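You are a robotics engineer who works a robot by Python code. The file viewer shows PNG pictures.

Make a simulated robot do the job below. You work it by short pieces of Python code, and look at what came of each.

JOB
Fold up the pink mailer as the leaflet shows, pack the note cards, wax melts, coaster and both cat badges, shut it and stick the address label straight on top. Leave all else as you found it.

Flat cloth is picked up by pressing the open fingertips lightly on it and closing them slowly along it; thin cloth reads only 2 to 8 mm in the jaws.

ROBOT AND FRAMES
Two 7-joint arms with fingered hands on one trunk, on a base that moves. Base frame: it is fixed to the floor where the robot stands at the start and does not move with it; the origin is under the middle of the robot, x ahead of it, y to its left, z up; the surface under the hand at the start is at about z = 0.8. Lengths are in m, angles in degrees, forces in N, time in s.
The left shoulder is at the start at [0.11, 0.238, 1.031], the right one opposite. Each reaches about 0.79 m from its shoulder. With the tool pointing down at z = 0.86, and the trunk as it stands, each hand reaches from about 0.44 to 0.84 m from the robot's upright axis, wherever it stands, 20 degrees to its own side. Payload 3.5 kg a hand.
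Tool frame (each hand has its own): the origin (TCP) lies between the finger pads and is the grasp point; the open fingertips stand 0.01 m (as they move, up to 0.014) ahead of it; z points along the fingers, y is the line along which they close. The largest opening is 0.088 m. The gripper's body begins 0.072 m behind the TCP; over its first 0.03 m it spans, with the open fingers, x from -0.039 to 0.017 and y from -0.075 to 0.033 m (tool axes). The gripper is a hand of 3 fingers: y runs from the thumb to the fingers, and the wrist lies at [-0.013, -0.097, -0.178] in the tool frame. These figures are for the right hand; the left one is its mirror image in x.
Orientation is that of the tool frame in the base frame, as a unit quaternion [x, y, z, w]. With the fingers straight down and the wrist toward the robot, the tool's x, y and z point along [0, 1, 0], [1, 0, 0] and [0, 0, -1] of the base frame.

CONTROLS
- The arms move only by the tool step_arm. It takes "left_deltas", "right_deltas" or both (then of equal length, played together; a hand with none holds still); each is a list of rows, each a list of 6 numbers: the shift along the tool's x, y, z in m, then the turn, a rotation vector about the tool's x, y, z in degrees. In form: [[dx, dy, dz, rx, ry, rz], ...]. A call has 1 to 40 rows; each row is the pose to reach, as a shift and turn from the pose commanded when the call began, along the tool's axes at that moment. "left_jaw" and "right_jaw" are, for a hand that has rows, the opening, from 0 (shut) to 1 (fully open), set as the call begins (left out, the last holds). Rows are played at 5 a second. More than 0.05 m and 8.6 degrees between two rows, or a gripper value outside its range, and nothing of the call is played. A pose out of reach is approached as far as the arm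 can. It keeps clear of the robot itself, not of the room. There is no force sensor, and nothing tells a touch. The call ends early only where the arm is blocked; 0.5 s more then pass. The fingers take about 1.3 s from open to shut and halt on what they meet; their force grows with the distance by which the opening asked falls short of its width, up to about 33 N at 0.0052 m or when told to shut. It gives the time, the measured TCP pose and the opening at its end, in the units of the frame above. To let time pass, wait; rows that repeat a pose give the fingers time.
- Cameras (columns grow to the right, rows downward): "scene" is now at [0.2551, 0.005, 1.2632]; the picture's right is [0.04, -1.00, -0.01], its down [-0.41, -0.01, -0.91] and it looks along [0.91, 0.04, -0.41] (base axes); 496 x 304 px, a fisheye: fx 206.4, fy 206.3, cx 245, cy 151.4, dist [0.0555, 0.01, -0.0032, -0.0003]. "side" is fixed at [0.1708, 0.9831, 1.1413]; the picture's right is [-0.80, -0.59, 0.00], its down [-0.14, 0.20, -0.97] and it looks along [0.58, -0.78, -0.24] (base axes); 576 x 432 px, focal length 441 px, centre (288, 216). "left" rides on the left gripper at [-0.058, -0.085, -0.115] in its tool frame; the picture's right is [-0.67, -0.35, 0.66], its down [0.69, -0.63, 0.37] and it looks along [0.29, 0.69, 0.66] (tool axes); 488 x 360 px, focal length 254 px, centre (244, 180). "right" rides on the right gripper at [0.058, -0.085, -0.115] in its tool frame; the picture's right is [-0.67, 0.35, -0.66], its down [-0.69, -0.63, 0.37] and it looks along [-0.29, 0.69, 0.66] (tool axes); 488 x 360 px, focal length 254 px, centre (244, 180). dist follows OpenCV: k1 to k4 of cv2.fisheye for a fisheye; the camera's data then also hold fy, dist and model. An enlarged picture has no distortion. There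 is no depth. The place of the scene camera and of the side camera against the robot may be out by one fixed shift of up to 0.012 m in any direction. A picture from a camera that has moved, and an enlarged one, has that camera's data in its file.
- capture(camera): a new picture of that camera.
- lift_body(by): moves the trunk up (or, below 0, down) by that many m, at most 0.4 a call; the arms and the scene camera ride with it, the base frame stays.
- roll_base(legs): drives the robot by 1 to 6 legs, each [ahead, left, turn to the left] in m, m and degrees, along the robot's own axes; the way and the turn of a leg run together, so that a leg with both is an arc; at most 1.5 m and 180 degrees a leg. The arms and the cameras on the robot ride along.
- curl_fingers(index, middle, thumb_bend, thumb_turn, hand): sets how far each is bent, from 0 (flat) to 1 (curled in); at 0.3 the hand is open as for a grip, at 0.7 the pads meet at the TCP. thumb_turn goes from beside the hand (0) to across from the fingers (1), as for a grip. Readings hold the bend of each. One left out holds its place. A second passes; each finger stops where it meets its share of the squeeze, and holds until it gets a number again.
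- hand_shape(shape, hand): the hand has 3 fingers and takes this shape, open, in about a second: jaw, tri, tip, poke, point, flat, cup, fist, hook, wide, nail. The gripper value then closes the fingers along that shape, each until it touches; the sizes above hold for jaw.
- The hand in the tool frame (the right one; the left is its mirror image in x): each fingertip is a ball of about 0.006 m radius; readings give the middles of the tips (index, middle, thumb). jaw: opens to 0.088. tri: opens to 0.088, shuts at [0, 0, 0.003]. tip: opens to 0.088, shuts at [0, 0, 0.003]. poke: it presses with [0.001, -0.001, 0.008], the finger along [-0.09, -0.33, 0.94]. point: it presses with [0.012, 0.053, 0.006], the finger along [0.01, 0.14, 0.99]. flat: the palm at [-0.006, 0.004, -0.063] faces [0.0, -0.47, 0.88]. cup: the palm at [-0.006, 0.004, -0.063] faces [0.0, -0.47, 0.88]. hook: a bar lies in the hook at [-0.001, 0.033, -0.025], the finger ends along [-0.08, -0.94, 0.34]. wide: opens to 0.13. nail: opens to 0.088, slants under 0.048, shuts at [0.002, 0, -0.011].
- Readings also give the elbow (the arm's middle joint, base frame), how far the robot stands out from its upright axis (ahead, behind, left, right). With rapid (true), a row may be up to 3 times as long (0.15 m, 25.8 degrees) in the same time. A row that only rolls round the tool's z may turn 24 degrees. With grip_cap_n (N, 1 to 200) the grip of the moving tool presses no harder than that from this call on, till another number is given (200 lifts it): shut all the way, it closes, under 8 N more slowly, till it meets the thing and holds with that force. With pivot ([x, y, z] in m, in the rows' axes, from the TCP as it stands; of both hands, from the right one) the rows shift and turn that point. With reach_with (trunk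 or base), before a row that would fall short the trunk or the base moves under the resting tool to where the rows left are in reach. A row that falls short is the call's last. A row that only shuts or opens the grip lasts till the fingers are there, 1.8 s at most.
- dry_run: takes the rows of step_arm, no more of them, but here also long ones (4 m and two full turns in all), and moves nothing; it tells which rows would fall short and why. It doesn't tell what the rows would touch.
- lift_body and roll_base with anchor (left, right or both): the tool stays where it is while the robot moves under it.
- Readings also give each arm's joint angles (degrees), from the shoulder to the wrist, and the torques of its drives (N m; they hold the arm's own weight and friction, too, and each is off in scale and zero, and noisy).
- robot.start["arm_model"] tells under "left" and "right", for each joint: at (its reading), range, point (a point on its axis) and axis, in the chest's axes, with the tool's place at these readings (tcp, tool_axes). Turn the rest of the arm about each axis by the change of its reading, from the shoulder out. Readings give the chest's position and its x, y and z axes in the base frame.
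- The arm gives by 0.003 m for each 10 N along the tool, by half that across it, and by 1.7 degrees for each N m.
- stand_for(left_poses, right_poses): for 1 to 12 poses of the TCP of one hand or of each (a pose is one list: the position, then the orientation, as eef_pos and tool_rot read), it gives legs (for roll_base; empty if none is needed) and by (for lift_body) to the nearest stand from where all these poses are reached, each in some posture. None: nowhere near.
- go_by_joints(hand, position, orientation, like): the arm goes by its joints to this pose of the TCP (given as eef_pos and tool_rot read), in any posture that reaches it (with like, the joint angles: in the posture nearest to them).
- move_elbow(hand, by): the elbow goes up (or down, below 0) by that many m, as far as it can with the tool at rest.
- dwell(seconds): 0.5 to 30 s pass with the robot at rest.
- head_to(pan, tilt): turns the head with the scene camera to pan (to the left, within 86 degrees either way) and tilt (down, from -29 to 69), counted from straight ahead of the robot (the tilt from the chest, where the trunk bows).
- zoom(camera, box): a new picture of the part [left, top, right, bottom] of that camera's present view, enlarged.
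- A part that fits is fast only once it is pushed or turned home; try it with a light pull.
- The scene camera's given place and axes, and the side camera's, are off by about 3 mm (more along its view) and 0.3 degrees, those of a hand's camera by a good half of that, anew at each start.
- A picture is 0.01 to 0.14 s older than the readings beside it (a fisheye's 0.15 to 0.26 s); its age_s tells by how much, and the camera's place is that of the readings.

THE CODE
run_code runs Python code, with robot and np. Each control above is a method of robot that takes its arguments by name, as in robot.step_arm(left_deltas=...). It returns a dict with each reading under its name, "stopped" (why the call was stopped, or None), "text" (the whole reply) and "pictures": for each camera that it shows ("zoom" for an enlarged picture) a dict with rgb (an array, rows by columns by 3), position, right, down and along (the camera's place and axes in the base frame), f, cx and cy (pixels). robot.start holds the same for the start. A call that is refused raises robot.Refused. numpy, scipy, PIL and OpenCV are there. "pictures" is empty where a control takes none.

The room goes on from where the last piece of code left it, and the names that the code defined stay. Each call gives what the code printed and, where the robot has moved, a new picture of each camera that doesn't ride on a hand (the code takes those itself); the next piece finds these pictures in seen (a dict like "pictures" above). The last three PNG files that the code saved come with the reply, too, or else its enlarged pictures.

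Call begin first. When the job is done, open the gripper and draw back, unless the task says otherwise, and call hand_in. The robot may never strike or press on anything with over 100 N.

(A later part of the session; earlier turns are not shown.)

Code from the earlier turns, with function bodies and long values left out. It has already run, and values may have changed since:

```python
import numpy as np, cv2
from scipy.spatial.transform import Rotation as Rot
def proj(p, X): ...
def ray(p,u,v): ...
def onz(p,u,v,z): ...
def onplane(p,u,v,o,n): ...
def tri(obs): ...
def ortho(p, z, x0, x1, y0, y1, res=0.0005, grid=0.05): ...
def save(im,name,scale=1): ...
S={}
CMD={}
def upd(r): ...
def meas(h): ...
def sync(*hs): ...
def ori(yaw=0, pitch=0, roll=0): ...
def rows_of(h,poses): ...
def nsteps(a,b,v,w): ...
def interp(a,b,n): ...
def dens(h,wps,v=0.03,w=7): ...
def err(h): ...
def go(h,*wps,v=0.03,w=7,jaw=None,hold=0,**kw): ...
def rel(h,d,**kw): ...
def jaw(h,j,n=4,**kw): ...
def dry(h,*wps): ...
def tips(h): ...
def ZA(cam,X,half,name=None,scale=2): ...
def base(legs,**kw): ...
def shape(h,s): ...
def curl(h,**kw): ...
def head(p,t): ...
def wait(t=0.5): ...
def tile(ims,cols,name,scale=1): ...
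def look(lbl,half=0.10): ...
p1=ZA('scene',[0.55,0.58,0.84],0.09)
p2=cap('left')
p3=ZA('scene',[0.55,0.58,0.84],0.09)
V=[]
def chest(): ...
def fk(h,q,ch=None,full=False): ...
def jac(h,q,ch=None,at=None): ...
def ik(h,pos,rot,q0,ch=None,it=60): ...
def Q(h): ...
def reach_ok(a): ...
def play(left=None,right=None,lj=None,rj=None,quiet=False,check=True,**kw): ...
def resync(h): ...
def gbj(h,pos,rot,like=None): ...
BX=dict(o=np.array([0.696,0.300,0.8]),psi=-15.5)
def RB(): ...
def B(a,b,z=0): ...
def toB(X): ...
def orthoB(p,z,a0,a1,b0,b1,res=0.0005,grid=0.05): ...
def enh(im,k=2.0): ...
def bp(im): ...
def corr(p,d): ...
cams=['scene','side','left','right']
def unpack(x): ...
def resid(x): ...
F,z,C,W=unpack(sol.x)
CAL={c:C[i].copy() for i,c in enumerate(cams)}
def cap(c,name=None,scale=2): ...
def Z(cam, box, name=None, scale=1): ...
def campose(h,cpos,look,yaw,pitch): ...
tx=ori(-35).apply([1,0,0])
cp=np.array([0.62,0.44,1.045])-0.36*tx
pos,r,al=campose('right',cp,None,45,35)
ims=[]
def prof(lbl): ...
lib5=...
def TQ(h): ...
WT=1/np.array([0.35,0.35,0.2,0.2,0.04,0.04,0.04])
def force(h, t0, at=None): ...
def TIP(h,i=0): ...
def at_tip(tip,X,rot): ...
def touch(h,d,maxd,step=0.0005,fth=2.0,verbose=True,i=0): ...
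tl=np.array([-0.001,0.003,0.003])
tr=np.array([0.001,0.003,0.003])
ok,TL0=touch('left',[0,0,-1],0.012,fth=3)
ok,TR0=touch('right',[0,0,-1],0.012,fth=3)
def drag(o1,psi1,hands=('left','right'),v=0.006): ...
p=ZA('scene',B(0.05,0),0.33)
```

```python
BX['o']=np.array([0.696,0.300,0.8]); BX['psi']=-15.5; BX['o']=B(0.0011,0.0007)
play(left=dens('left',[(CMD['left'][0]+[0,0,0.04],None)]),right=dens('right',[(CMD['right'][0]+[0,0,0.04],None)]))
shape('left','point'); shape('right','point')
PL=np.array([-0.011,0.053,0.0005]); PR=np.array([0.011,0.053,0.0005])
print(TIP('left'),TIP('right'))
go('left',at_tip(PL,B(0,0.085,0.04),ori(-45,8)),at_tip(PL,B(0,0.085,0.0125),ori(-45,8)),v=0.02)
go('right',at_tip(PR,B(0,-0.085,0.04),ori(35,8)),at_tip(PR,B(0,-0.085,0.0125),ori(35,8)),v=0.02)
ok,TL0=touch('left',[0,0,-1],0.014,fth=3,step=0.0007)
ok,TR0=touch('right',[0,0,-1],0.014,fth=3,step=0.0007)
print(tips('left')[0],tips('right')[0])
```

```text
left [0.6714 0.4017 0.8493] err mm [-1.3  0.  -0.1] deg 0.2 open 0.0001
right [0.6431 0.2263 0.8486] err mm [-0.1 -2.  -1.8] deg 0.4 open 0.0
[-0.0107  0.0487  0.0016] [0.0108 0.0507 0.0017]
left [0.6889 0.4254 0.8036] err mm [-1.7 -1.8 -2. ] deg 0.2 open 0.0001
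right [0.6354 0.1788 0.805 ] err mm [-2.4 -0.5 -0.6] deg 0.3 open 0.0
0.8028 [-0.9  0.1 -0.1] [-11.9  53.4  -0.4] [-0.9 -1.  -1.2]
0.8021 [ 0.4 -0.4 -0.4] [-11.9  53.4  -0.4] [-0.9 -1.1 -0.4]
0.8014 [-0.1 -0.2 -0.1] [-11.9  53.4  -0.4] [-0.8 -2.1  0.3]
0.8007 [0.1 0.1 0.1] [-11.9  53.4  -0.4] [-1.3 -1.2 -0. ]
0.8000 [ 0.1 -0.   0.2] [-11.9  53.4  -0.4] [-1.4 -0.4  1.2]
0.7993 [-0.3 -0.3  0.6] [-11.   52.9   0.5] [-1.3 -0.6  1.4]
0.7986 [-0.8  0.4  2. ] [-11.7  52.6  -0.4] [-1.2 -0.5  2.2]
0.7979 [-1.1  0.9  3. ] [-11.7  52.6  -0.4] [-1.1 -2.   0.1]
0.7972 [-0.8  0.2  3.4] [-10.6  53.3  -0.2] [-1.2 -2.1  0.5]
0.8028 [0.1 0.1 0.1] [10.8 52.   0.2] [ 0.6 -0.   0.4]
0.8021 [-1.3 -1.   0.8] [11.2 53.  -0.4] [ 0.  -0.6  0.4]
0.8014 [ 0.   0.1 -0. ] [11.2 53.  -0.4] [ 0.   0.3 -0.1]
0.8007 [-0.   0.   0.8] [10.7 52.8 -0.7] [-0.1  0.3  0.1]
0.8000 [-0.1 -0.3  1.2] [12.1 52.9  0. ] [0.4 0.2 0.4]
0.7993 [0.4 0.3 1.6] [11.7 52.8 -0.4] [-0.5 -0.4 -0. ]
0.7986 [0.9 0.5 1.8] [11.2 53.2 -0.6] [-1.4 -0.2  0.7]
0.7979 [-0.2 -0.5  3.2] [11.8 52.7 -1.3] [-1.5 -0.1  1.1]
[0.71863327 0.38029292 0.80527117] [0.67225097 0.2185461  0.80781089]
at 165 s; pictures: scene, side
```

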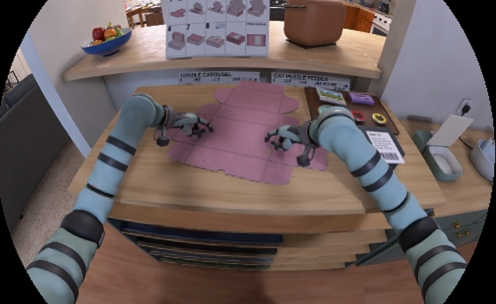

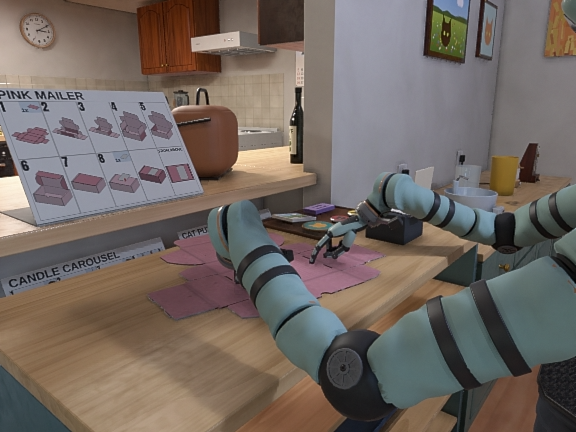

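```python
drag([0.66,0.315,0.8],-10)
print(force('left',TL0),force('right',TR0),TIP('left'),TIP('right'))
p=ZA('scene',B(0.05,0),0.33)
save(orthoB(p,0.002,-0.17,0.37,-0.29,0.29,0.0009),'a.png')
```

```text
left [0.6405 0.4399 0.7991] err mm [-0.7 -0.7  1.9] deg 0.4 open 0.0809
right [0.6131 0.1896 0.7992] err mm [0.7 0.8 1.3] deg 0.5 open 0.0
[ 0.90555587 -0.78491314  4.24346068] [ 0.13208098 -1.37631463  4.4760462 ] [-0.0125  0.0521  0.0008] [0.0118 0.0543 0.    ]
at 166 s; pictures: scene, side, a.png
```

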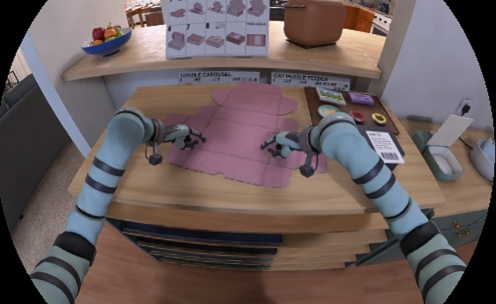

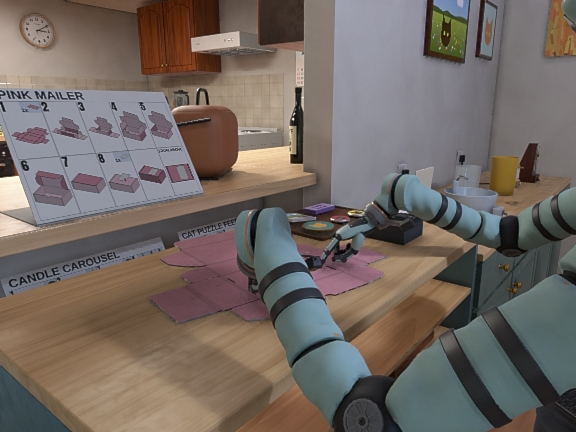

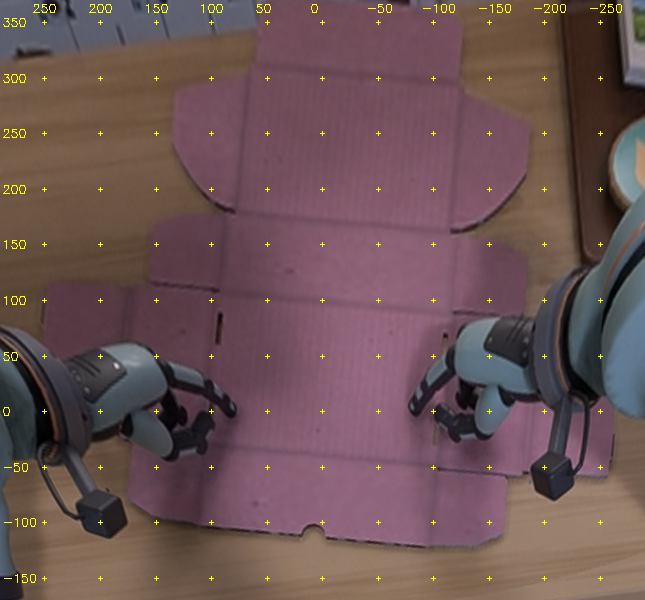

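```python
lib6=r'''
A0=0.0686; B0=0.1086; HF=0.0725; HB=0.073; LL=0.134; BE=0.105; LE=0.064; BL=0.0962; LW=0.0645; LT=0.065; HS=0.0725; SP=0.0065; HI=0.071; TH=0.0017
def mir(P): return [(a,-b) for a,b in P]
a1=A0+HB; a2=a1+LL
PAN={}
PAN['floor']=(None,None,[(-A0,-B0),(-A0,B0),(A0,B0),(A0,-B0)])
# name: parent, (point, axis), polygon ; positive angle folds upward
PAN['F']=('floor',((-A0,0),(0,1)),[(-A0,-BE),(-A0,BE),(-A0-HF,BE),(-A0-HF,0.01),(-A0-HF+0.008,0.007),(-A0-HF+0.01,0),(-A0-HF+0.008,-0.007),(-A0-HF,-0.01),(-A0-HF,-BE)])
PAN['K']=('floor',((A0,0),(0,-1)),[(A0,-BE),(A0,BE),(a1,BE),(a1,-BE)])
PAN['lid']=('K',((a1,0),(0,-1)),[(a1,-BL),(a1,BL),(a2,BL),(a2,-BL)])
PAN['tuck']=('lid',((a2,0),(0,-1)),[(a2,-0.092),(a2,0.092),(a2+LT-0.018,0.09),(a2+LT-0.005,0.085),(a2+LT,0.073),(a2+LT,-0.073),(a2+LT-0.005,-0.085),(a2+LT-0.018,-0.09)])
ear=[(0.0715,BE),(0.0715,BE+LE),(0.124,BE+LE),(0.137,BE+0.04),(0.139,BE)]
wing=[(a1+0.002,BL),(a1+0.008,BL+0.018),(a1+0.02,BL+0.034),(a1+0.036,BL+0.049),(a1+0.058,BL+LW),(a2-0.031,BL+LW),(a2-0.007,BL)]
b1=B0+HS; b2=b1+SP; b3=b2+HI
for s,sg in(('L',1),('R',-1)):
    f=(lambda P:P) if sg>0 else mir
    PAN['eF'+s]=('F',((0,sg*BE),(sg,0)),f([(-a,b) for a,b in ear]))
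    PAN['eK'+s]=('K',((0,sg*BE),(sg,0)),f(ear))
    PAN['w'+s]=('lid',((0,sg*BL),(sg,0)),f(wing))
    PAN['S'+s]=('floor',((0,sg*B0),(sg,0)),f([(-0.0695,B0),(0.0695,B0),(0.0695,b1),(-0.0695,b1)]))
    PAN['p'+s]=('S'+s,((0,sg*b1),(sg,0)),f([(-0.066,b1),(0.066,b1),(0.066,b2),(-0.066,b2)]))
    PAN['I'+s]=('p'+s,((0,sg*b2),(sg,0)),f([(-0.066,b2),(0.066,b2),(0.0635,b3),(0.048,b3),(0.047,b3+0.0025),(0.026,b3+0.0025),(0.025,b3),(-0.025,b3),(-0.026,b3+0.0025),(-0.047,b3+0.0025),(-0.048,b3),(-0.0635,b3)]))
ANG={k:0.0 for k in PAN if k!='floor'}
def ptf(name,ang=None):
    ang=ANG if ang is None else ang
    par,hg,_=PAN[name]
    if par is None: return np.eye(3),np.zeros(3)
    Rm,t=ptf(par,ang); p=np.array([*hg[0],TH/2]); Ri=Rot.from_rotvec(np.array([*hg[1],0.])*np.radians(ang[name])).as_matrix()
    return Rm@Ri, t+Rm@(p-Ri@p)
def PP(name,a,b,off=0,ang=None,world=True,**over):
    # point of a panel at flat coords (a,b); off>0 is on the inner (upper) side
    an=dict(ANG if ang is None else ang); an.update(over)
    Rm,t=ptf(name,an); x=Rm@np.array([a,b,TH/2+off])+t
    return B(*x) if world else x
def poly(name,ang=None): return np.array([PP(name,a,b,0,ang) for a,b in PAN[name][2]])
SLOTS=[[(sa*0.022,sb*0.099),(sa*0.051,sb*0.099),(sa*0.051,sb*0.104),(sa*0.022,sb*0.104)] for sa in(1,-1) for sb in(1,-1)]
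def overlay(p,names=None,scale=2,col=(0,255,0),ang=None,gain=1.3):
    im=cv2.resize(np.clip(p['rgb']*gain,0,255).astype(np.uint8),None,fx=scale,fy=scale,interpolation=cv2.INTER_CUBIC)
    Ps=[poly(n,ang) for n in (PAN if names is None else names)]
    if names is None or 'floor' in names: Ps+=[np.array([B(a,b,TH) for a,b in s]) for s in SLOTS]
    for P in Ps:
        for i in range(len(P)):
            a,b=P[i],P[(i+1)%len(P)]; n=max(2,int(np.linalg.norm(a-b)/0.005))
            X=a+(b-a)*np.linspace(0,1,n)[:,None]
            X=X[(X-p['position'])@p['along']>0.02]
            for u,v in proj(p,X)*scale:
                if -10<u<5000 and -10<v<5000: cv2.circle(im,(int(round(u-.5)),int(round(v-.5))),1,col,-1)
    return im
'''
open('lib6.py','w').write(lib6); exec(lib6)
# reference picture of the flat blank
_o,_p=BX['o'].copy(),BX['psi']
BX['o']=np.array([0.696,0.300,0.8]); BX['psi']=-15.5; BX['o']=B(0.0011,0.0007); BX['psi']=-15.7
pref=corr(V[0][1],CAL['scene'])
save(overlay(pref),'a.png')
REF=orthoB(pref,TH,-0.2,0.38,-0.3,0.3,0.0005,0)
BX['o'],BX['psi']=_o,_p
rel('left',[0,0,0.05]); go('left',([0.52,0.55,0.93],ori(-45)))
```

```text
left [0.6403 0.4374 0.8465] err mm [-0.9 -3.2 -0.7] deg 0.1 open 0.0001
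left [0.5192 0.5477 0.9298] err mm [-0.8 -2.3 -0.2] deg 0.3 open 0.0001
at 170 s; pictures: scene, side, a.png
```

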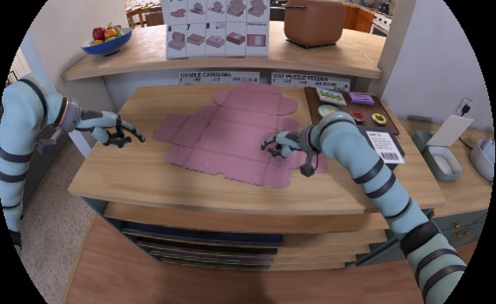

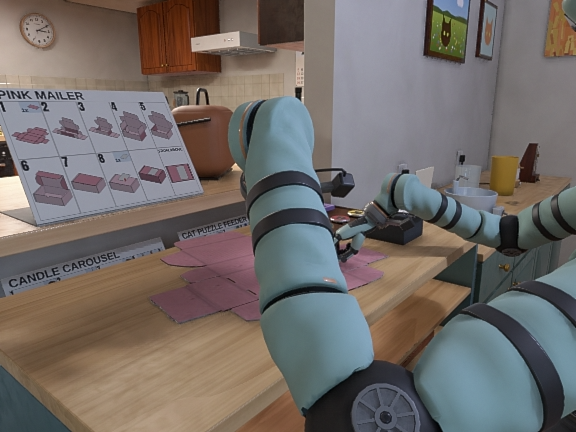

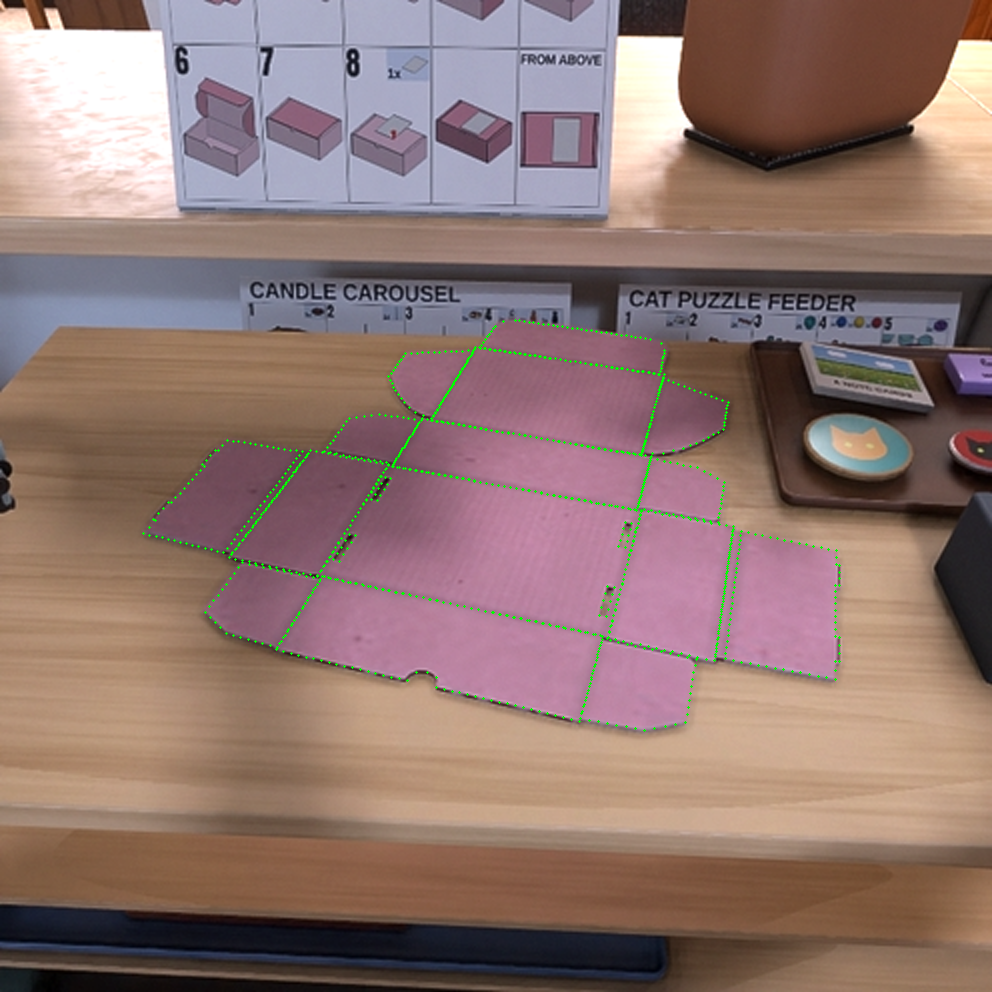

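```python
RB_=bp(REF)
def fitflat(p,feats,s=60,thr=0.6,it=2):
    for _ in range(it):
        I=bp(orthoB(p,TH,-0.2,0.38,-0.3,0.3,0.0005,0)); src=[];dst=[]
        for a,b in feats:
            r=int((0.38-a)/0.0005); c=int((0.3-b)/0.0005); h=40
            T=RB_[r-h:r+h,c-h:c+h]; J=I[max(0,r-h-s):r+h+s,max(0,c-h-s):c+h+s]
            M=cv2.matchTemplate(J,T,cv2.TM_CCOEFF_NORMED); _,mx,_,loc=cv2.minMaxLoc(M)
            if mx>thr: src.append((a,b)); dst.append((a-(loc[1]+max(0,r-h-s)-(r-h))*0.0005,b-(loc[0]+max(0,c-h-s)-(c-h))*0.0005))
        src=np.array(src);dst=np.array(dst)
        M,inl=cv2.estimateAffinePartial2D(src*1000,dst*1000,ransacReprojThreshold=2.5)
        inl=inl.ravel()>0; s_,d_=src[inl],dst[inl]; cs,cd=s_.mean(0),d_.mean(0); Hh=(s_-cs).T@(d_-cd); th=np.arctan2(Hh[0,1]-Hh[1,0],Hh[0,0]+Hh[1,1])
        R2=np.array([[np.cos(th),-np.sin(th)],[np.sin(th),np.cos(th)]]); t=cd-R2@cs
        BX['o']=B(t[0],t[1],0); BX['psi']+=np.degrees(th); s=20
    print('box',np.round(BX['o'],4),round(BX['psi'],2),'inliers',inl.sum(),'of',len(feats))
FE=[(0.037,0.102),(-0.036,0.102),(0.036,-0.102),(-0.036,-0.102),(-0.134,0.0),(-0.07,0.113),(-0.07,-0.113),(0.07,-0.113),(0.07,0.113),(0.143,-0.103),(0.143,0.103),(-0.07,-0.175),(0.07,-0.175),(-0.07,0.175),(0.07,0.175),(-0.125,0.168),(-0.125,-0.168)]
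BX['o']=np.array([0.688,0.303,0.8]); BX['psi']=-14.3
p=ZA('scene',B(0.05,0),0.33); fitflat(p,FE)
shape('left','nail'); jaw('left',0.5); print(S['left_fingertips'])
NT=np.array([0,-0.0286,-0.0105])   # thumb ball in nail shape at 0.5
rN=ori(BX['psi']-10,4)
go('left',at_tip(NT,B(-A0-HF-0.016,0.06,0.05),rN),at_tip(NT,B(-A0-HF-0.016,0.06,0.016),rN),v=0.02)
p1=ZA('right',B(-A0-HF,0.06,0.01),0.06); p2=ZA('left',B(-A0-HF,0.06,0.01),0.06); p3=ZA('scene',B(-A0-HF,0.06,0.01),0.08)
tile([overlay(p1,scale=1),overlay(p2,scale=1),overlay(p3,scale=1)],3,'a.png')
```

```text
box [0.6876 0.3051 0.8   ] -15.03 inliers 12 of 17
left [0.5193 0.5475 0.9296] err mm [-0.7 -2.5 -0.4] deg 0.3 open 0.0439
[[0.0001, 0.0286, -0.0107], [0.0071, -0.0032, -0.0384], [0.0005, -0.0282, -0.0124]]
left [0.5787 0.3881 0.8092] err mm [ 0.7 -3.4  1.7] deg 0.1 open 0.0439
Traceback (most recent call last):
  File "code26", line 23, in <module>
    p1=ZA('right',B(-A0-HF,0.06,0.01),0.06); p2=ZA('left',B(-A0-HF,0.06,0.01),0.06); p3=ZA('scene',B(-A0-HF,0.06,0.01),0.08)
  File "code20", line 8, in Z
    p=corr(robot.zoom(camera=cam, box=box)['pictures']['zoom'],CAL[cam])
           ~~~~~~~~~~^^^^^^^^^^^^^^^^^^^^^
Refused: -20 is not a number from 0 to 360
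at 176 s; pictures: scene, side, 270_zoom.png
```

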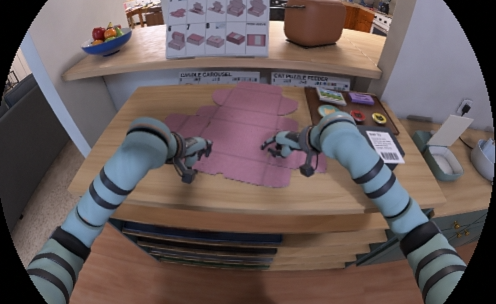

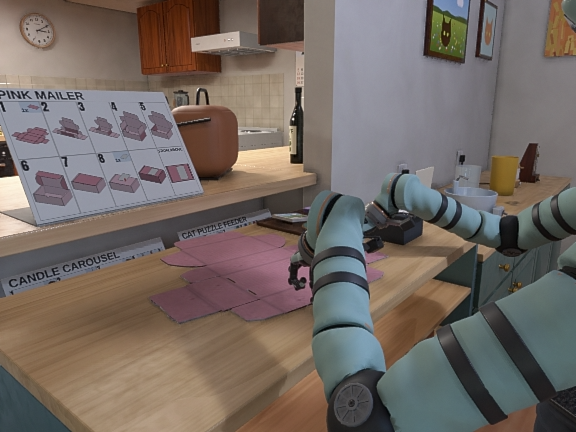

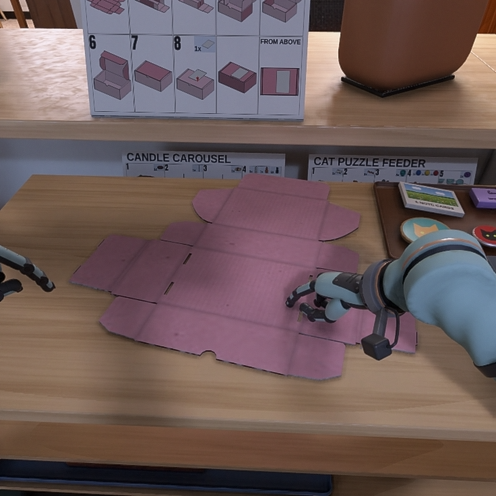

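```python
ok,T0=touch('left',[0,0,-1],0.014,fth=1.2,step=0.0007,i=2)
print(np.array([toB(t) for t in tips('left')])*1000)
p2=ZA('left',B(-A0-HF,0.06,0.01),0.05); p3=ZA('scene',B(-A0-HF,0.06,0.01),0.06)
tile([overlay(p2,scale=1.5),overlay(p3,scale=1.3)],2,'a.png')
```

```text
0.8047 [-0.2  0.1  0.4] [  0.5 -28.2 -12.4] [-1.1 -2.1 -0. ]
0.8040 [ 0.3  0.1 -0.2] [  0.5 -28.2 -12.4] [-0.2 -2.4  0.1]
0.8033 [ 0.2 -0.1 -0.3] [  0.5 -28.2 -12.4] [-0.2 -2.4  0.7]
0.8026 [-0.3  0.4  0.2] [  0.5 -28.2 -12.4] [-1.2 -1.5 -0.2]
0.8019 [ 0.1  0.  -0.2] [  0.5 -28.2 -12.4] [-1.7 -2.9  0.7]
0.8012 [ 0.3 -0.  -0.3] [  0.5 -28.2 -12.4] [-0.5 -0.5  0.2]
0.8005 [ 0.6 -0.1 -0.1] [  0.5 -28.2 -12.4] [-0.4 -1.2  0.9]
0.7998 [-0.1  0.1  0.6] [  0.5 -28.2 -12.4] [-0.3 -2.5 -0.3]
0.7991 [0.2 0.  0. ] [  0.5 -28.2 -12.4] [ 0.4 -1.4 -0.1]
0.7984 [ 0.5 -0.2 -0.4] [  0.5 -28.2 -12.4] [ 0.4 -1.4  0.6]
0.7977 [-0.1  0.2 -0.3] [  0.5 -28.2 -12.4] [ 0.6 -2.1  1.8]
0.7970 [ 0.3  0.1 -0. ] [  0.5 -28.2 -12.4] [-0.8 -2.6  0.9]
0.7963 [ 1.1 -0.1  2.5] [  0.5 -28.2 -12.4] [-1.1 -2.8  1.2]
[[-101.22240356   47.29286475   10.14256429]
 [-133.11634826   60.10290013   35.56321112]
 [-157.07804876   57.51696413    7.92791042]]
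at 185 s; pictures: scene, side, a.png
```

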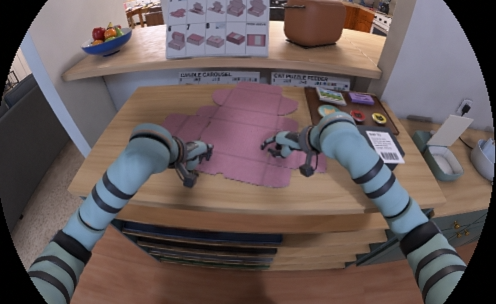

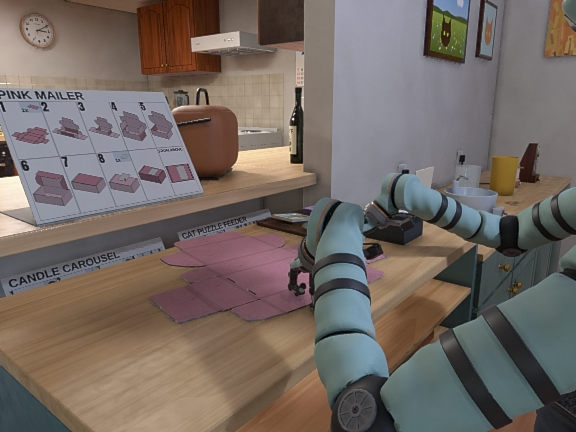

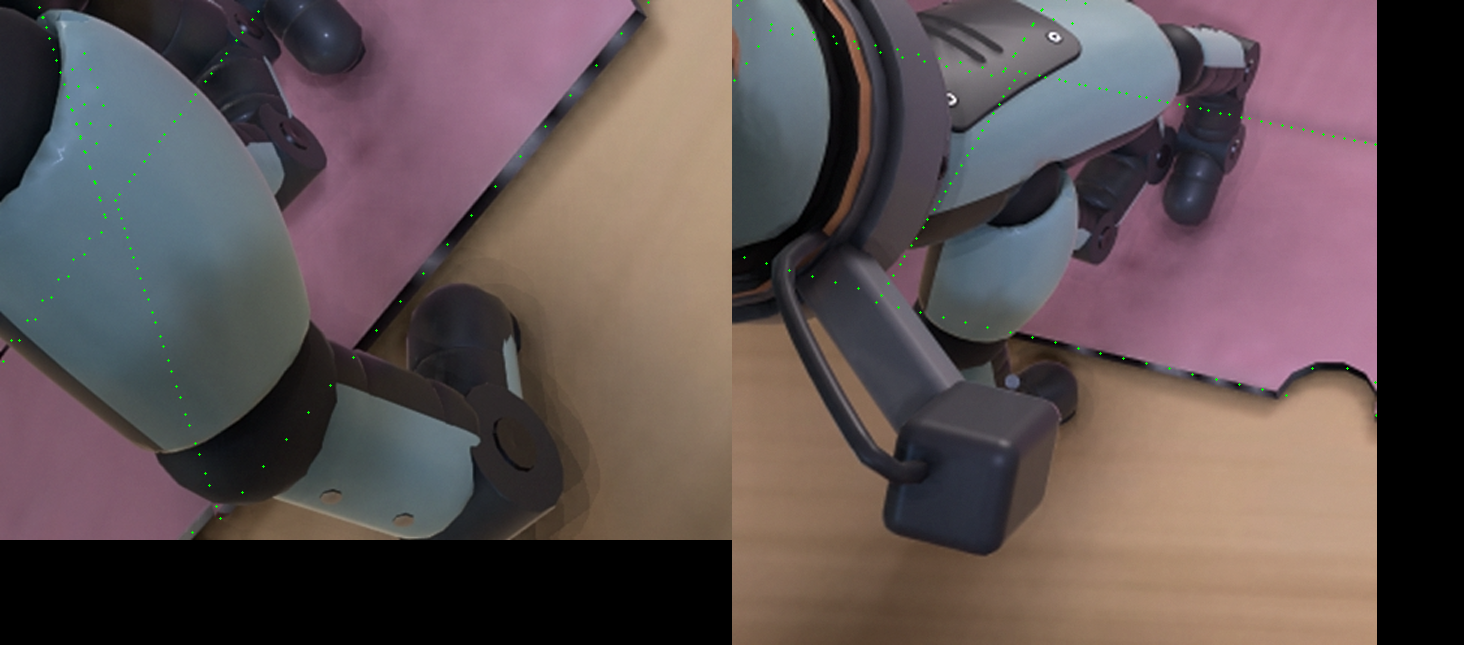

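```python
z0=CMD['left'][0].copy()
rel('left',[0,0,0.025])
curl('left',index=0.95); print(S['left_fingertips'])
go('left',(z0+[0,0,0.005],None))
ok,T0=touch('left',[0,0,-1],0.008,fth=1.0,step=0.0005,i=2)
da=RB().apply([1,0,0])
for k in range(10):
    rel('left',da*0.002,quiet=True,hold=1)
    print(np.round(toB(tips('left')[2])*1000,1),np.round(RB().inv().apply(force('left',T0,tips('left')[2])),1),np.round(TIP('left',2)*1000,1))
p2=ZA('left',B(-A0-HF,0.06,0.01),0.05); p3=ZA('scene',B(-A0-HF,0.0,0.01),0.16)
tile([overlay(p2,scale=1.5),overlay(p3,scale=1.3)],2,'a.png')
```

```text
left [0.5787 0.3888 0.822 ] err mm [ 0.7 -2.7  0.7] deg 0.2 open 0.0443
[[-0.0042, -0.0093, -0.0341], [0.0071, -0.0032, -0.0384], [0.0, -0.0289, -0.0107]]
left [0.5783 0.3886 0.8024] err mm [ 0.3 -2.9  1.1] deg 0.1 open 0.0205
0.7993 [ 0.1 -0.1  0.4] [  0.  -28.9 -10.7] [ 0.5 -2.1 -1. ]
0.7988 [ 0.1 -0.1 -0.2] [  0.  -28.9 -10.7] [ 0.7 -2.1 -0.5]
0.7983 [-0.8  0.5  0.6] [  0.  -28.9 -10.7] [ 0.2 -2.1 -0.5]
0.7978 [-0.8  0.3  1.5] [  0.  -28.9 -10.7] [-0.9 -2.   0.5]
[-155.1   57.8    6.4] [-0.2 -0.1 -0.1] [  0.  -28.9 -10.7]
[-153.4   57.2    5.8] [-0.5  0.2  0. ] [  0.  -28.9 -10.7]
[-150.5   56.8    6.9] [-0.6  0.1  0.2] [  0.  -28.9 -10.7]
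[-148.9   58.2    6.1] [-0.3  0.1 -0.1] [  0.  -28.9 -10.7]
[-147.3   58.2    6.5] [0.4 0.  0.6] [  0.  -28.9 -10.7]
[-144.3   58.4    7.4] [-1.5  0.5 -0.1] [  0.  -28.9 -10.7]
[-141.8   59.2    5.8] [-1.2  0.2 -0.1] [  0.  -28.9 -10.7]
[-141.5   58.3    7.3] [-1.1  0.2  0.5] [  0.  -28.9 -10.7]
[-139.9   58.     6.6] [-2.6  1.   0.7] [  0.  -28.9 -10.7]
[-137.3   57.5    6.4] [-3.5  1.7  1.4] [  0.  -28.9 -10.7]
at 198 s; pictures: scene, side, a.png
```

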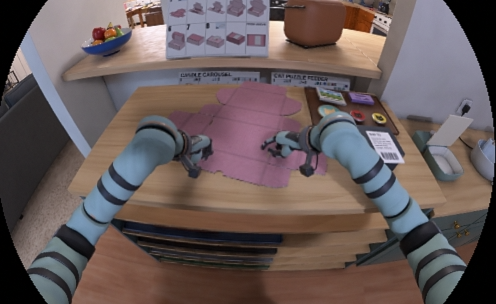

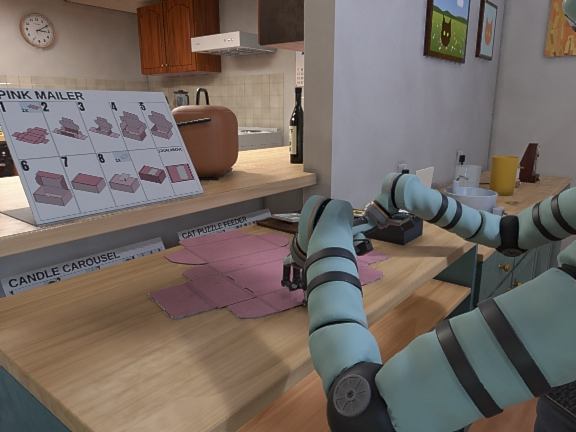

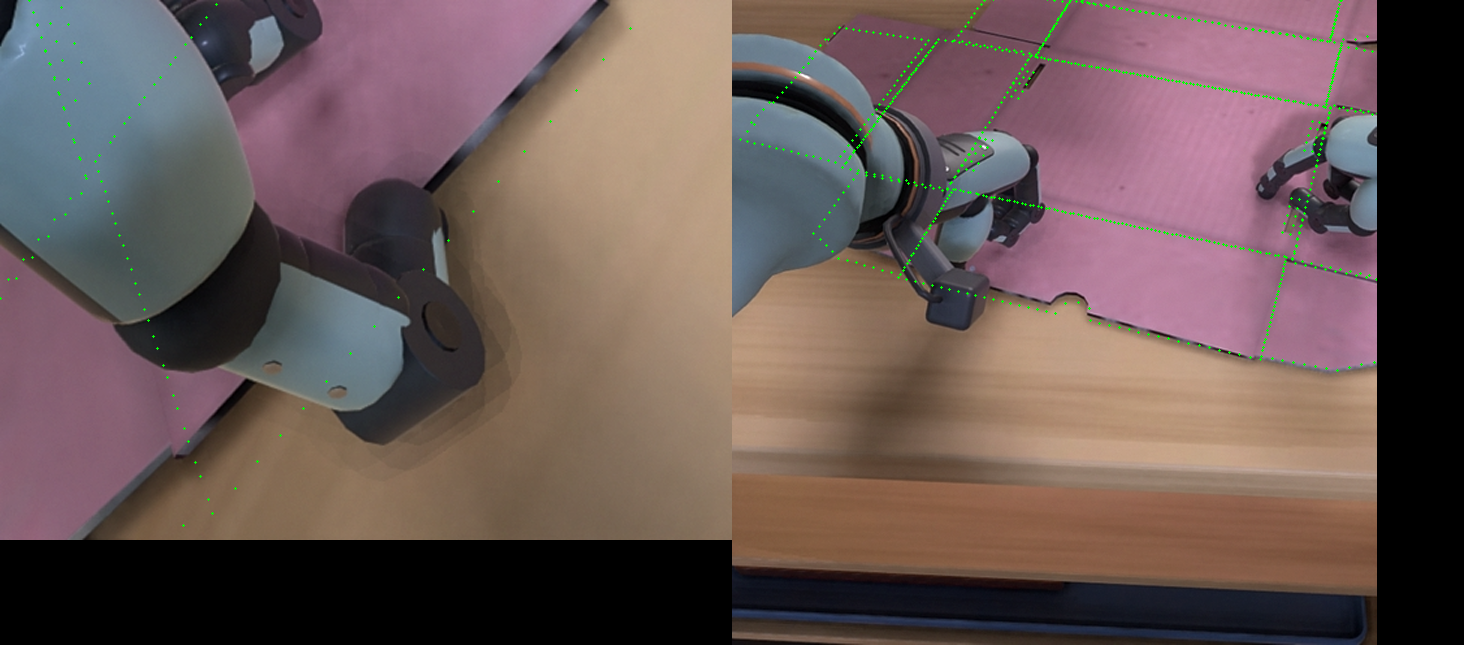

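```python
rel('left',-da*0.008); rel('left',[0,0,0.06]); rel('right',[0,0,0.06])
play(left=dens('left',[([0.5,0.55,0.95],ori(-30))]),right=dens('right',[([0.5,0.08,0.95],ori(20))]))
shape('left','point')
BX['psi']=-17.5; BX['o']=np.array([0.691,0.304,0.8])
p=ZA('scene',B(0.05,0),0.33); fitflat(p,FE)
rl=ori(-25,0); rr=ori(0,0)
XL=B(0.066+0.010,0.215,0); XR=B(0.066+0.010,-0.21,0); print(XL,XR)
dry('left',at_tip(PL,XL+[0,0,0.006],rl)); dry('right',at_tip(PR,XR+[0,0,0.006],rr))
```

```text
left [0.5913 0.3852 0.7973] err mm [ 1.7 -3.2 -0.5] deg 0.1 open 0.0202
left [0.5906 0.3852 0.8576] err mm [ 1.  -3.2 -0.2] deg 0.1 open 0.0202
right [0.6113 0.188  0.8581] err mm [-1.1 -0.8  0.2] deg 0.1 open 0.0
left [0.4981 0.5463 0.9512] err mm [-1.9 -3.7  1.2] deg 0.4 open 0.0202
right [0.499  0.0791 0.9492] err mm [-1.  -0.9 -0.8] deg 0.3 open 0.0
box [0.6921 0.3006 0.8   ] -17.68 inliers 17 of 17
[0.82981096 0.48236745 0.8       ] [0.70070737 0.07745109 0.8       ]
every row is in reach
left fingertips at the last pose, as now bent (base frame): [[0.83, 0.479, 0.807], [0.783, 0.522, 0.85], [0.806, 0.486, 0.831]]
every row is in reach
right fingertips at the last pose, as now bent (base frame): [[0.7, 0.078, 0.806], [0.642, 0.058, 0.855], [0.674, 0.08, 0.828]]
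at 204 s; pictures: scene, side, 348_zoom.png
```

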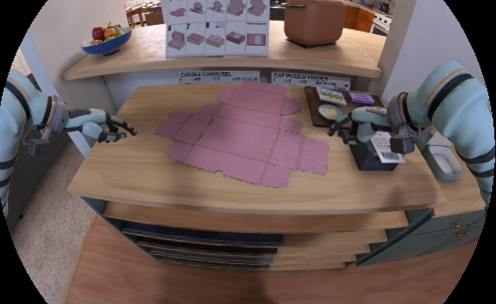

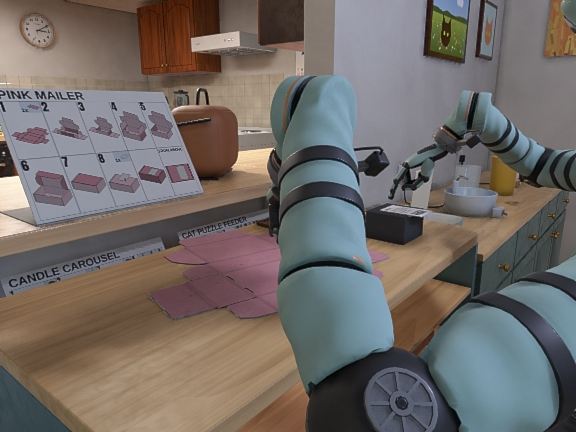

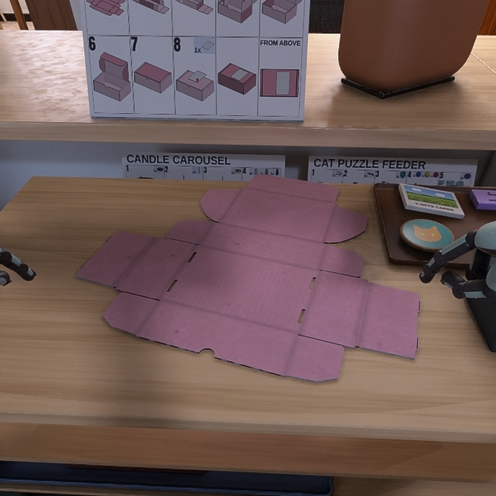

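```python
CMD['left']=(CMD['left'][0]+[-0.0005,-0.0027,0],CMD['left'][1])
go('left',at_tip(PL,XL+[0,0,0.06],rl),at_tip(PL,XL+[0,0,0.011],rl),v=0.025)
go('right',at_tip(PR,XR+[0,0,0.10],rr),at_tip(PR,XR+[0,0,0.011],rr),v=0.025)
ok,TL0=touch('left',[0,0,-1],0.01,fth=1.0,step=0.0006,verbose=False); print(ok)
ok,TR0=touch('right',[0,0,-1],0.01,fth=1.0,step=0.0006,verbose=False); print(ok)
print(toB(tips('left')[0]),toB(tips('right')[0]))
da=RB().apply([1,0,0])
play(left=dens('left',[(CMD['left'][0]-da*0.0055,None)],v=0.002),right=dens('right',[(CMD['right'][0]-da*0.0055,None)],v=0.002))
drag(BX['o']+[-0.03,0.005,0],-13,v=0.004)
print(force('left',TL0),force('right',TR0),TIP('left'),TIP('right'))
p=ZA('scene',B(0.05,0),0.33)
save(overlay(p,scale=1.6),'a.png')
```

```text
left [0.7898 0.5171 0.812 ] err mm [3.4 2.4 0.5] deg 0.3 open 0.0
right [0.6492 0.0647 0.8106] err mm [ 1.5 -1.8 -0.9] deg 0.3 open 0.0
True
True
[0.08070539 0.21733695 0.00407981] [ 0.07632591 -0.20973483  0.004727  ]
left [0.7837 0.5177 0.8042] err mm [ 2.5  1.3 -0.1] deg 0.2 open 0.0805
right [0.6424 0.0684 0.8042] err mm [-0.1  0.3 -0.7] deg 0.3 open 0.0804
left [0.7322 0.5277 0.8056] err mm [-1.1 -0.3  1.3] deg 0.5 open 0.0
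right [0.6314 0.0694 0.8043] err mm [-0.2 -0.4 -0.6] deg 0.1 open 0.0804
[ 0.03430137 -1.12122243 -0.12056741] [ 0.23547992 -0.29227109  1.84578572] [-0.0112  0.0532 -0.0002] [ 0.0117  0.0535 -0.0001]
at 228 s; pictures: scene, side, a.png
```

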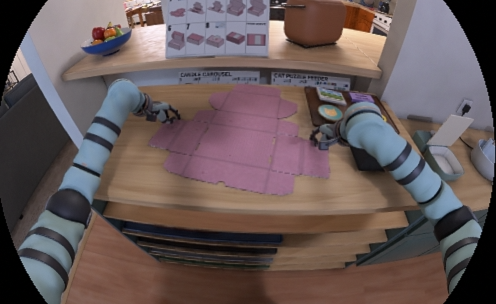

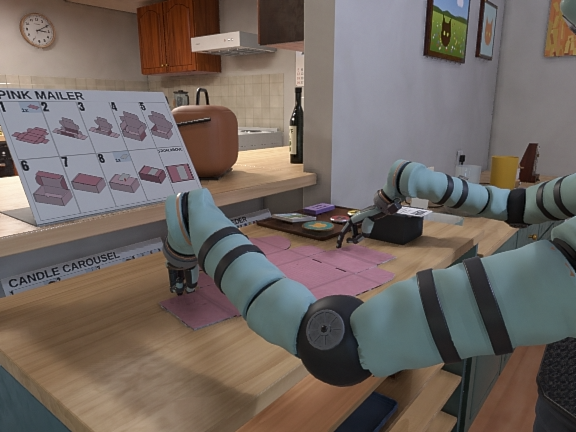

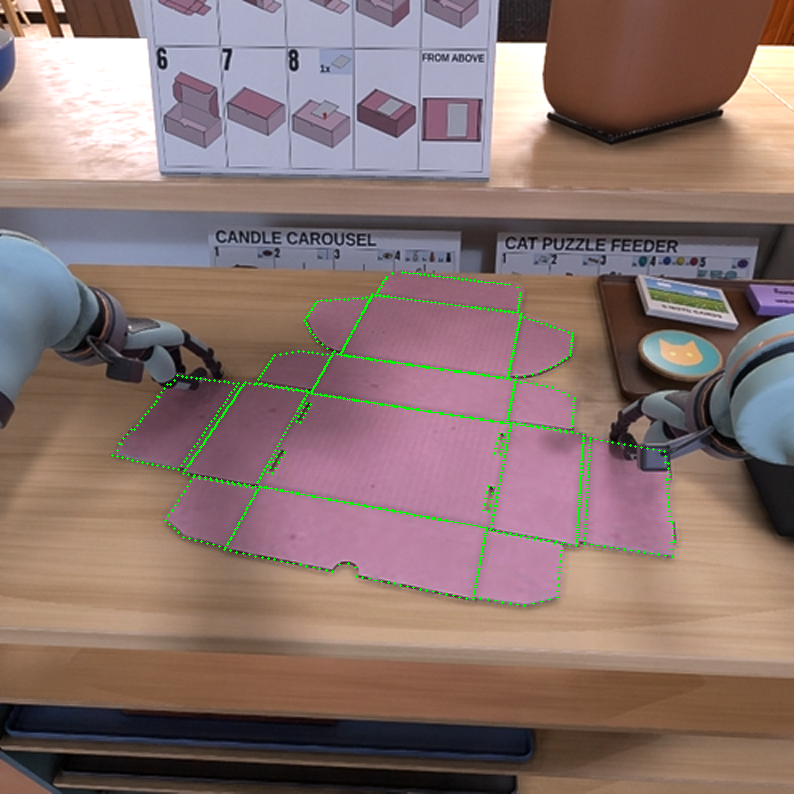

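```python
drag([0.568,0.32,0.8],-2,v=0.005)
print(force('left',TL0),force('right',TR0))
play(left=dens('left',[(CMD['left'][0]+[0.005,0,0.0],None),(CMD['left'][0]+[0.005,0,0.06],None)]),right=dens('right',[(CMD['right'][0]+[0.005,0,0.0],None),(CMD['right'][0]+[0.005,0,0.06],None)]))
head(0,38)
p=ZA('scene',B(0.03,0),0.36); fitflat(p,FE)
save(overlay(p,scale=1.8),'a.png')
save(ortho(p,0.8,0.38,0.7,0.05,0.6,0.0006,0.05),'b.png')
```

```text
left [0.5964 0.5523 0.8047] err mm [1.  0.5 0.4] deg 0.4 open 0.0
right [0.5826 0.0817 0.8038] err mm [-0.5 -1.  -1.1] deg 0.3 open 0.0804
[ 0.94429143 -1.99755512  1.18613397] [-0.27370289 -0.45722817  2.03138948]
left [0.5998 0.5513 0.8648] err mm [-0.6 -0.5  0.5] deg 0.2 open 0.0
right [0.5878 0.0845 0.864 ] err mm [-0.3  1.8 -0.9] deg 0.1 open 0.0804
box [0.567  0.3141 0.8   ] -2.06 inliers 17 of 17
at 234 s; pictures: scene, side, a.png, b.png
```

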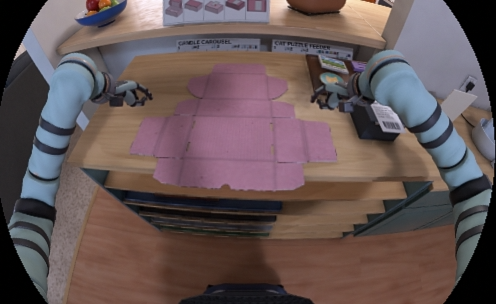

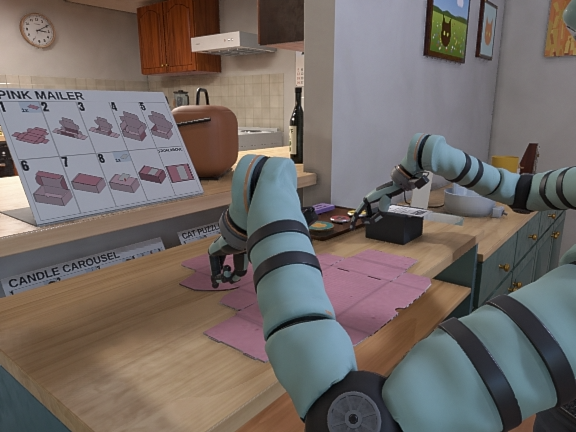

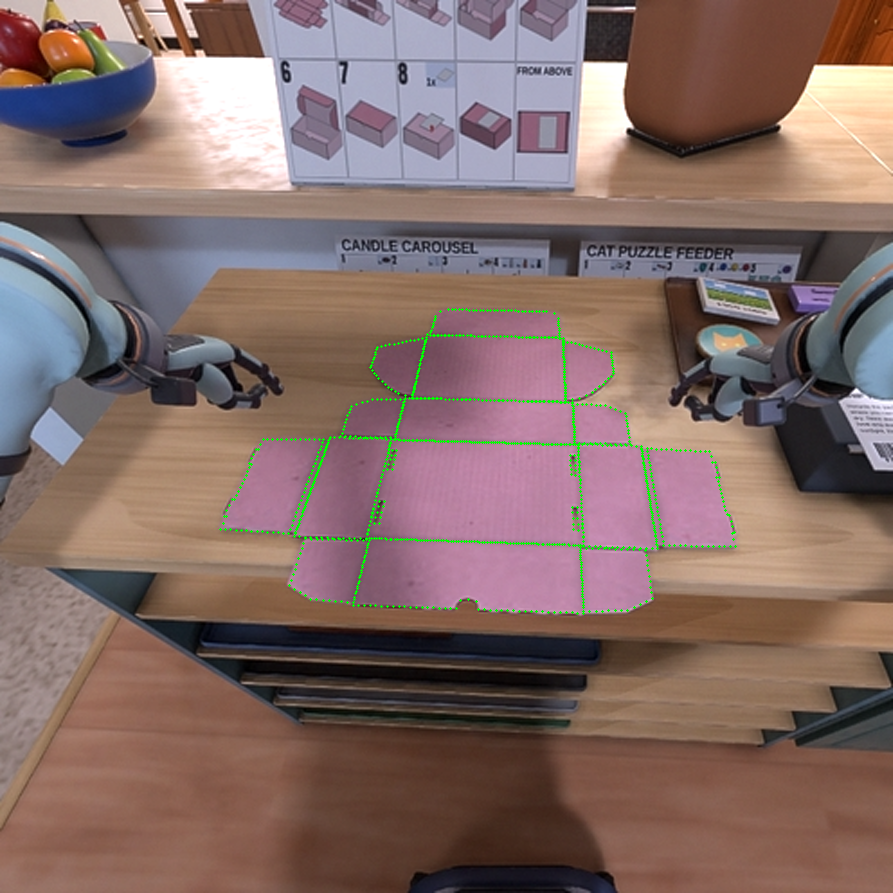

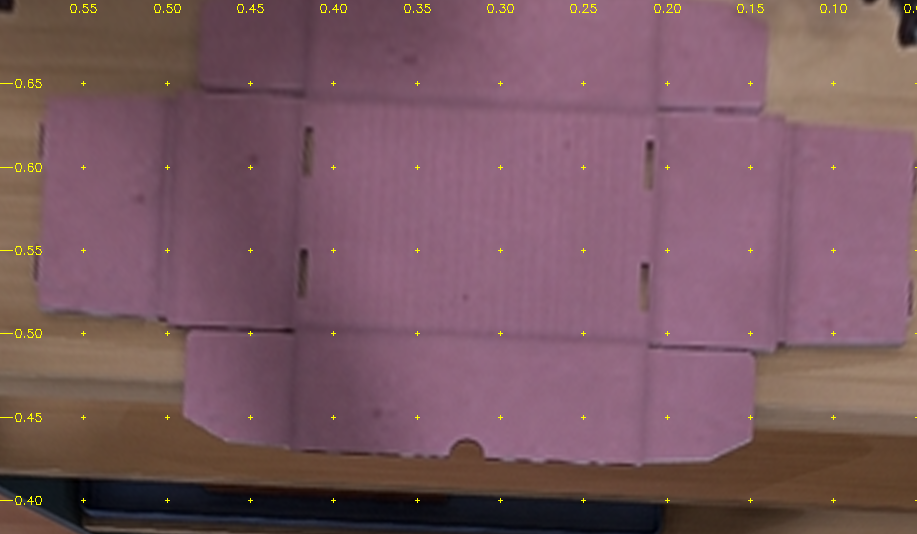

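```python
rH=ori(75,5)
XH=B(0.015,-0.04,TH)
go('right',at_tip(PR,XH+[0,0,0.07],rH),at_tip(PR,XH+[0,0,0.010],rH),v=0.025)
ok,TR0=touch('right',[0,0,-1],0.012,fth=5,step=0.001,verbose=False); print(ok,toB(tips('right')[0]))
go('left',([0.5,0.5,0.93],ori(-25,20)))
shape('left','nail'); jaw('left',0.5); curl('left',index=0.05,middle=0.05); print(S['left_fingertips'])
NT=TIP('left',2)
rF=ori(-20,30)
go('left',at_tip(NT,B(-0.17,0.04,0.08),rF),at_tip(NT,B(-0.165,0.04,-0.012),rF),v=0.025)
go('left',at_tip(NT,B(-A0-0.063,0.04,-0.012),rF),v=0.01)
print([np.round(toB(t)*1000) for t in tips('left')])
p2=ZA('left',B(-A0-HF,0.04,0.0),0.09); p3=ZA('scene',B(-0.03,0.0,0.01),0.22)
tile([overlay(p2,scale=1.3),overlay(p3,scale=1.3)],2,'a.png')
```

```text
right [0.5789 0.2191 0.8095] err mm [ 1.4 -0.6  1.9] deg 0.1 open 0.0804
True [ 0.0145556  -0.0404028   0.00582185]
left [0.4975 0.501  0.9296] err mm [-2.5  1.  -0.4] deg 0.3 open 0.0
left [0.4978 0.5012 0.9296] err mm [-2.2  1.2 -0.4] deg 0.3 open 0.044
[[-0.0068, 0.0605, -0.0083], [0.0094, 0.0265, -0.0069], [-0.0008, -0.0286, -0.0111]]
left hand would fall short: row 2, 3, 4, 5, 6, 7, 8, 9, 10, 11 (row 2: joint 4 at its end (1 is at the shoulder); short by 0.007 m and 0.0 degrees; another posture of the arm reaches the last pose; with reach_with the robot looks for a place from which the rows are in reach)
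left fingertips at the last pose, as now bent (base frame): [[0.475, 0.327, 0.83], [0.454, 0.352, 0.812], [0.404, 0.361, 0.788]]
Traceback (most recent call last):
  File "code32", line 9, in <module>
    go('left',at_tip(NT,B(-0.17,0.04,0.08),rF),at_tip(NT,B(-0.165,0.04,-0.012),rF),v=0.025)
    ~~^^^^^^^^^^^^^^^^^^^^^^^^^^^^^^^^^^^^^^^^^^^^^^^^^^^^^^^^^^^^^^^^^^^^^^^^^^^^^^^^^^^^^
RuntimeError: out of reach, not played (chunk 0)
at 248 s; pictures: scene, side
```

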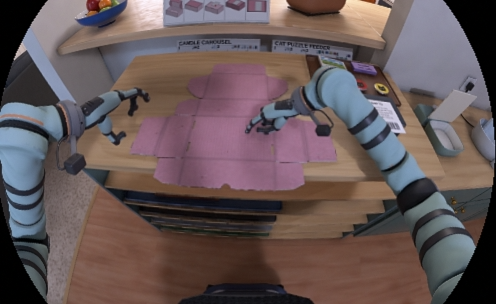

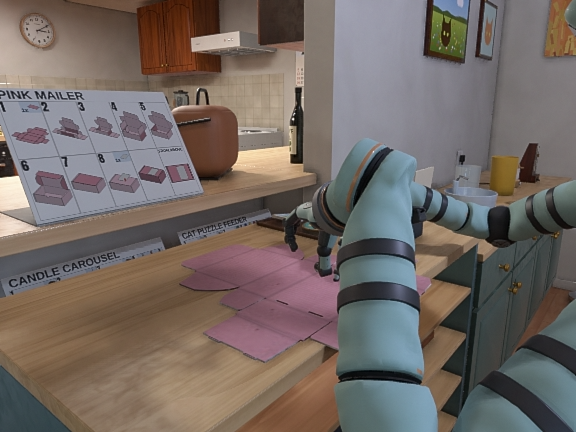

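```python
rel('right',[0,0,0.04])
base([[-0.12,0.035,0]])
print(S['left_fingertips'],S['left_bend'])
head(0,32)
p=ZA('scene',B(0.03,0),0.36); fitflat(p,FE)
go('left',([0.42,0.5,0.93],ori(-25,25)))
dry('left',at_tip(NT,B(-0.17,0.04,0.08),rF),at_tip(NT,B(-0.165,0.04,-0.012),rF),at_tip(NT,B(-0.03,0.04,0.06),rF))
dry('right',at_tip(PR,XH+[0,0,0.010],rH))
```

```text
right [0.5776 0.2184 0.838 ] err mm [ 0.1 -1.3 -0.6] deg 0.1 open 0.0
None [-0.123, 0.3139, 0.3]
[[-0.0088, 0.0767, -0.0165], [0.0097, 0.0837, -0.0114], [-0.0008, -0.0286, -0.0111]] [0.05, 0.05, 0.38, 1.0]
box [0.568  0.3141 0.8   ] -2.12 inliers 11 of 17
left [0.4192 0.5009 0.93  ] err mm [-0.8  0.9  0. ] deg 0.2 open 0.0911
every row is in reach
left fingertips at the last pose, as now bent (base frame): [[0.619, 0.317, 0.918], [0.633, 0.331, 0.918], [0.538, 0.356, 0.861]]
every row is in reach
right fingertips at the last pose, as now bent (base frame): [[0.578, 0.275, 0.812], [0.581, 0.209, 0.856], [0.569, 0.247, 0.832]]
at 252 s; pictures: scene, side, 421_zoom.png
```

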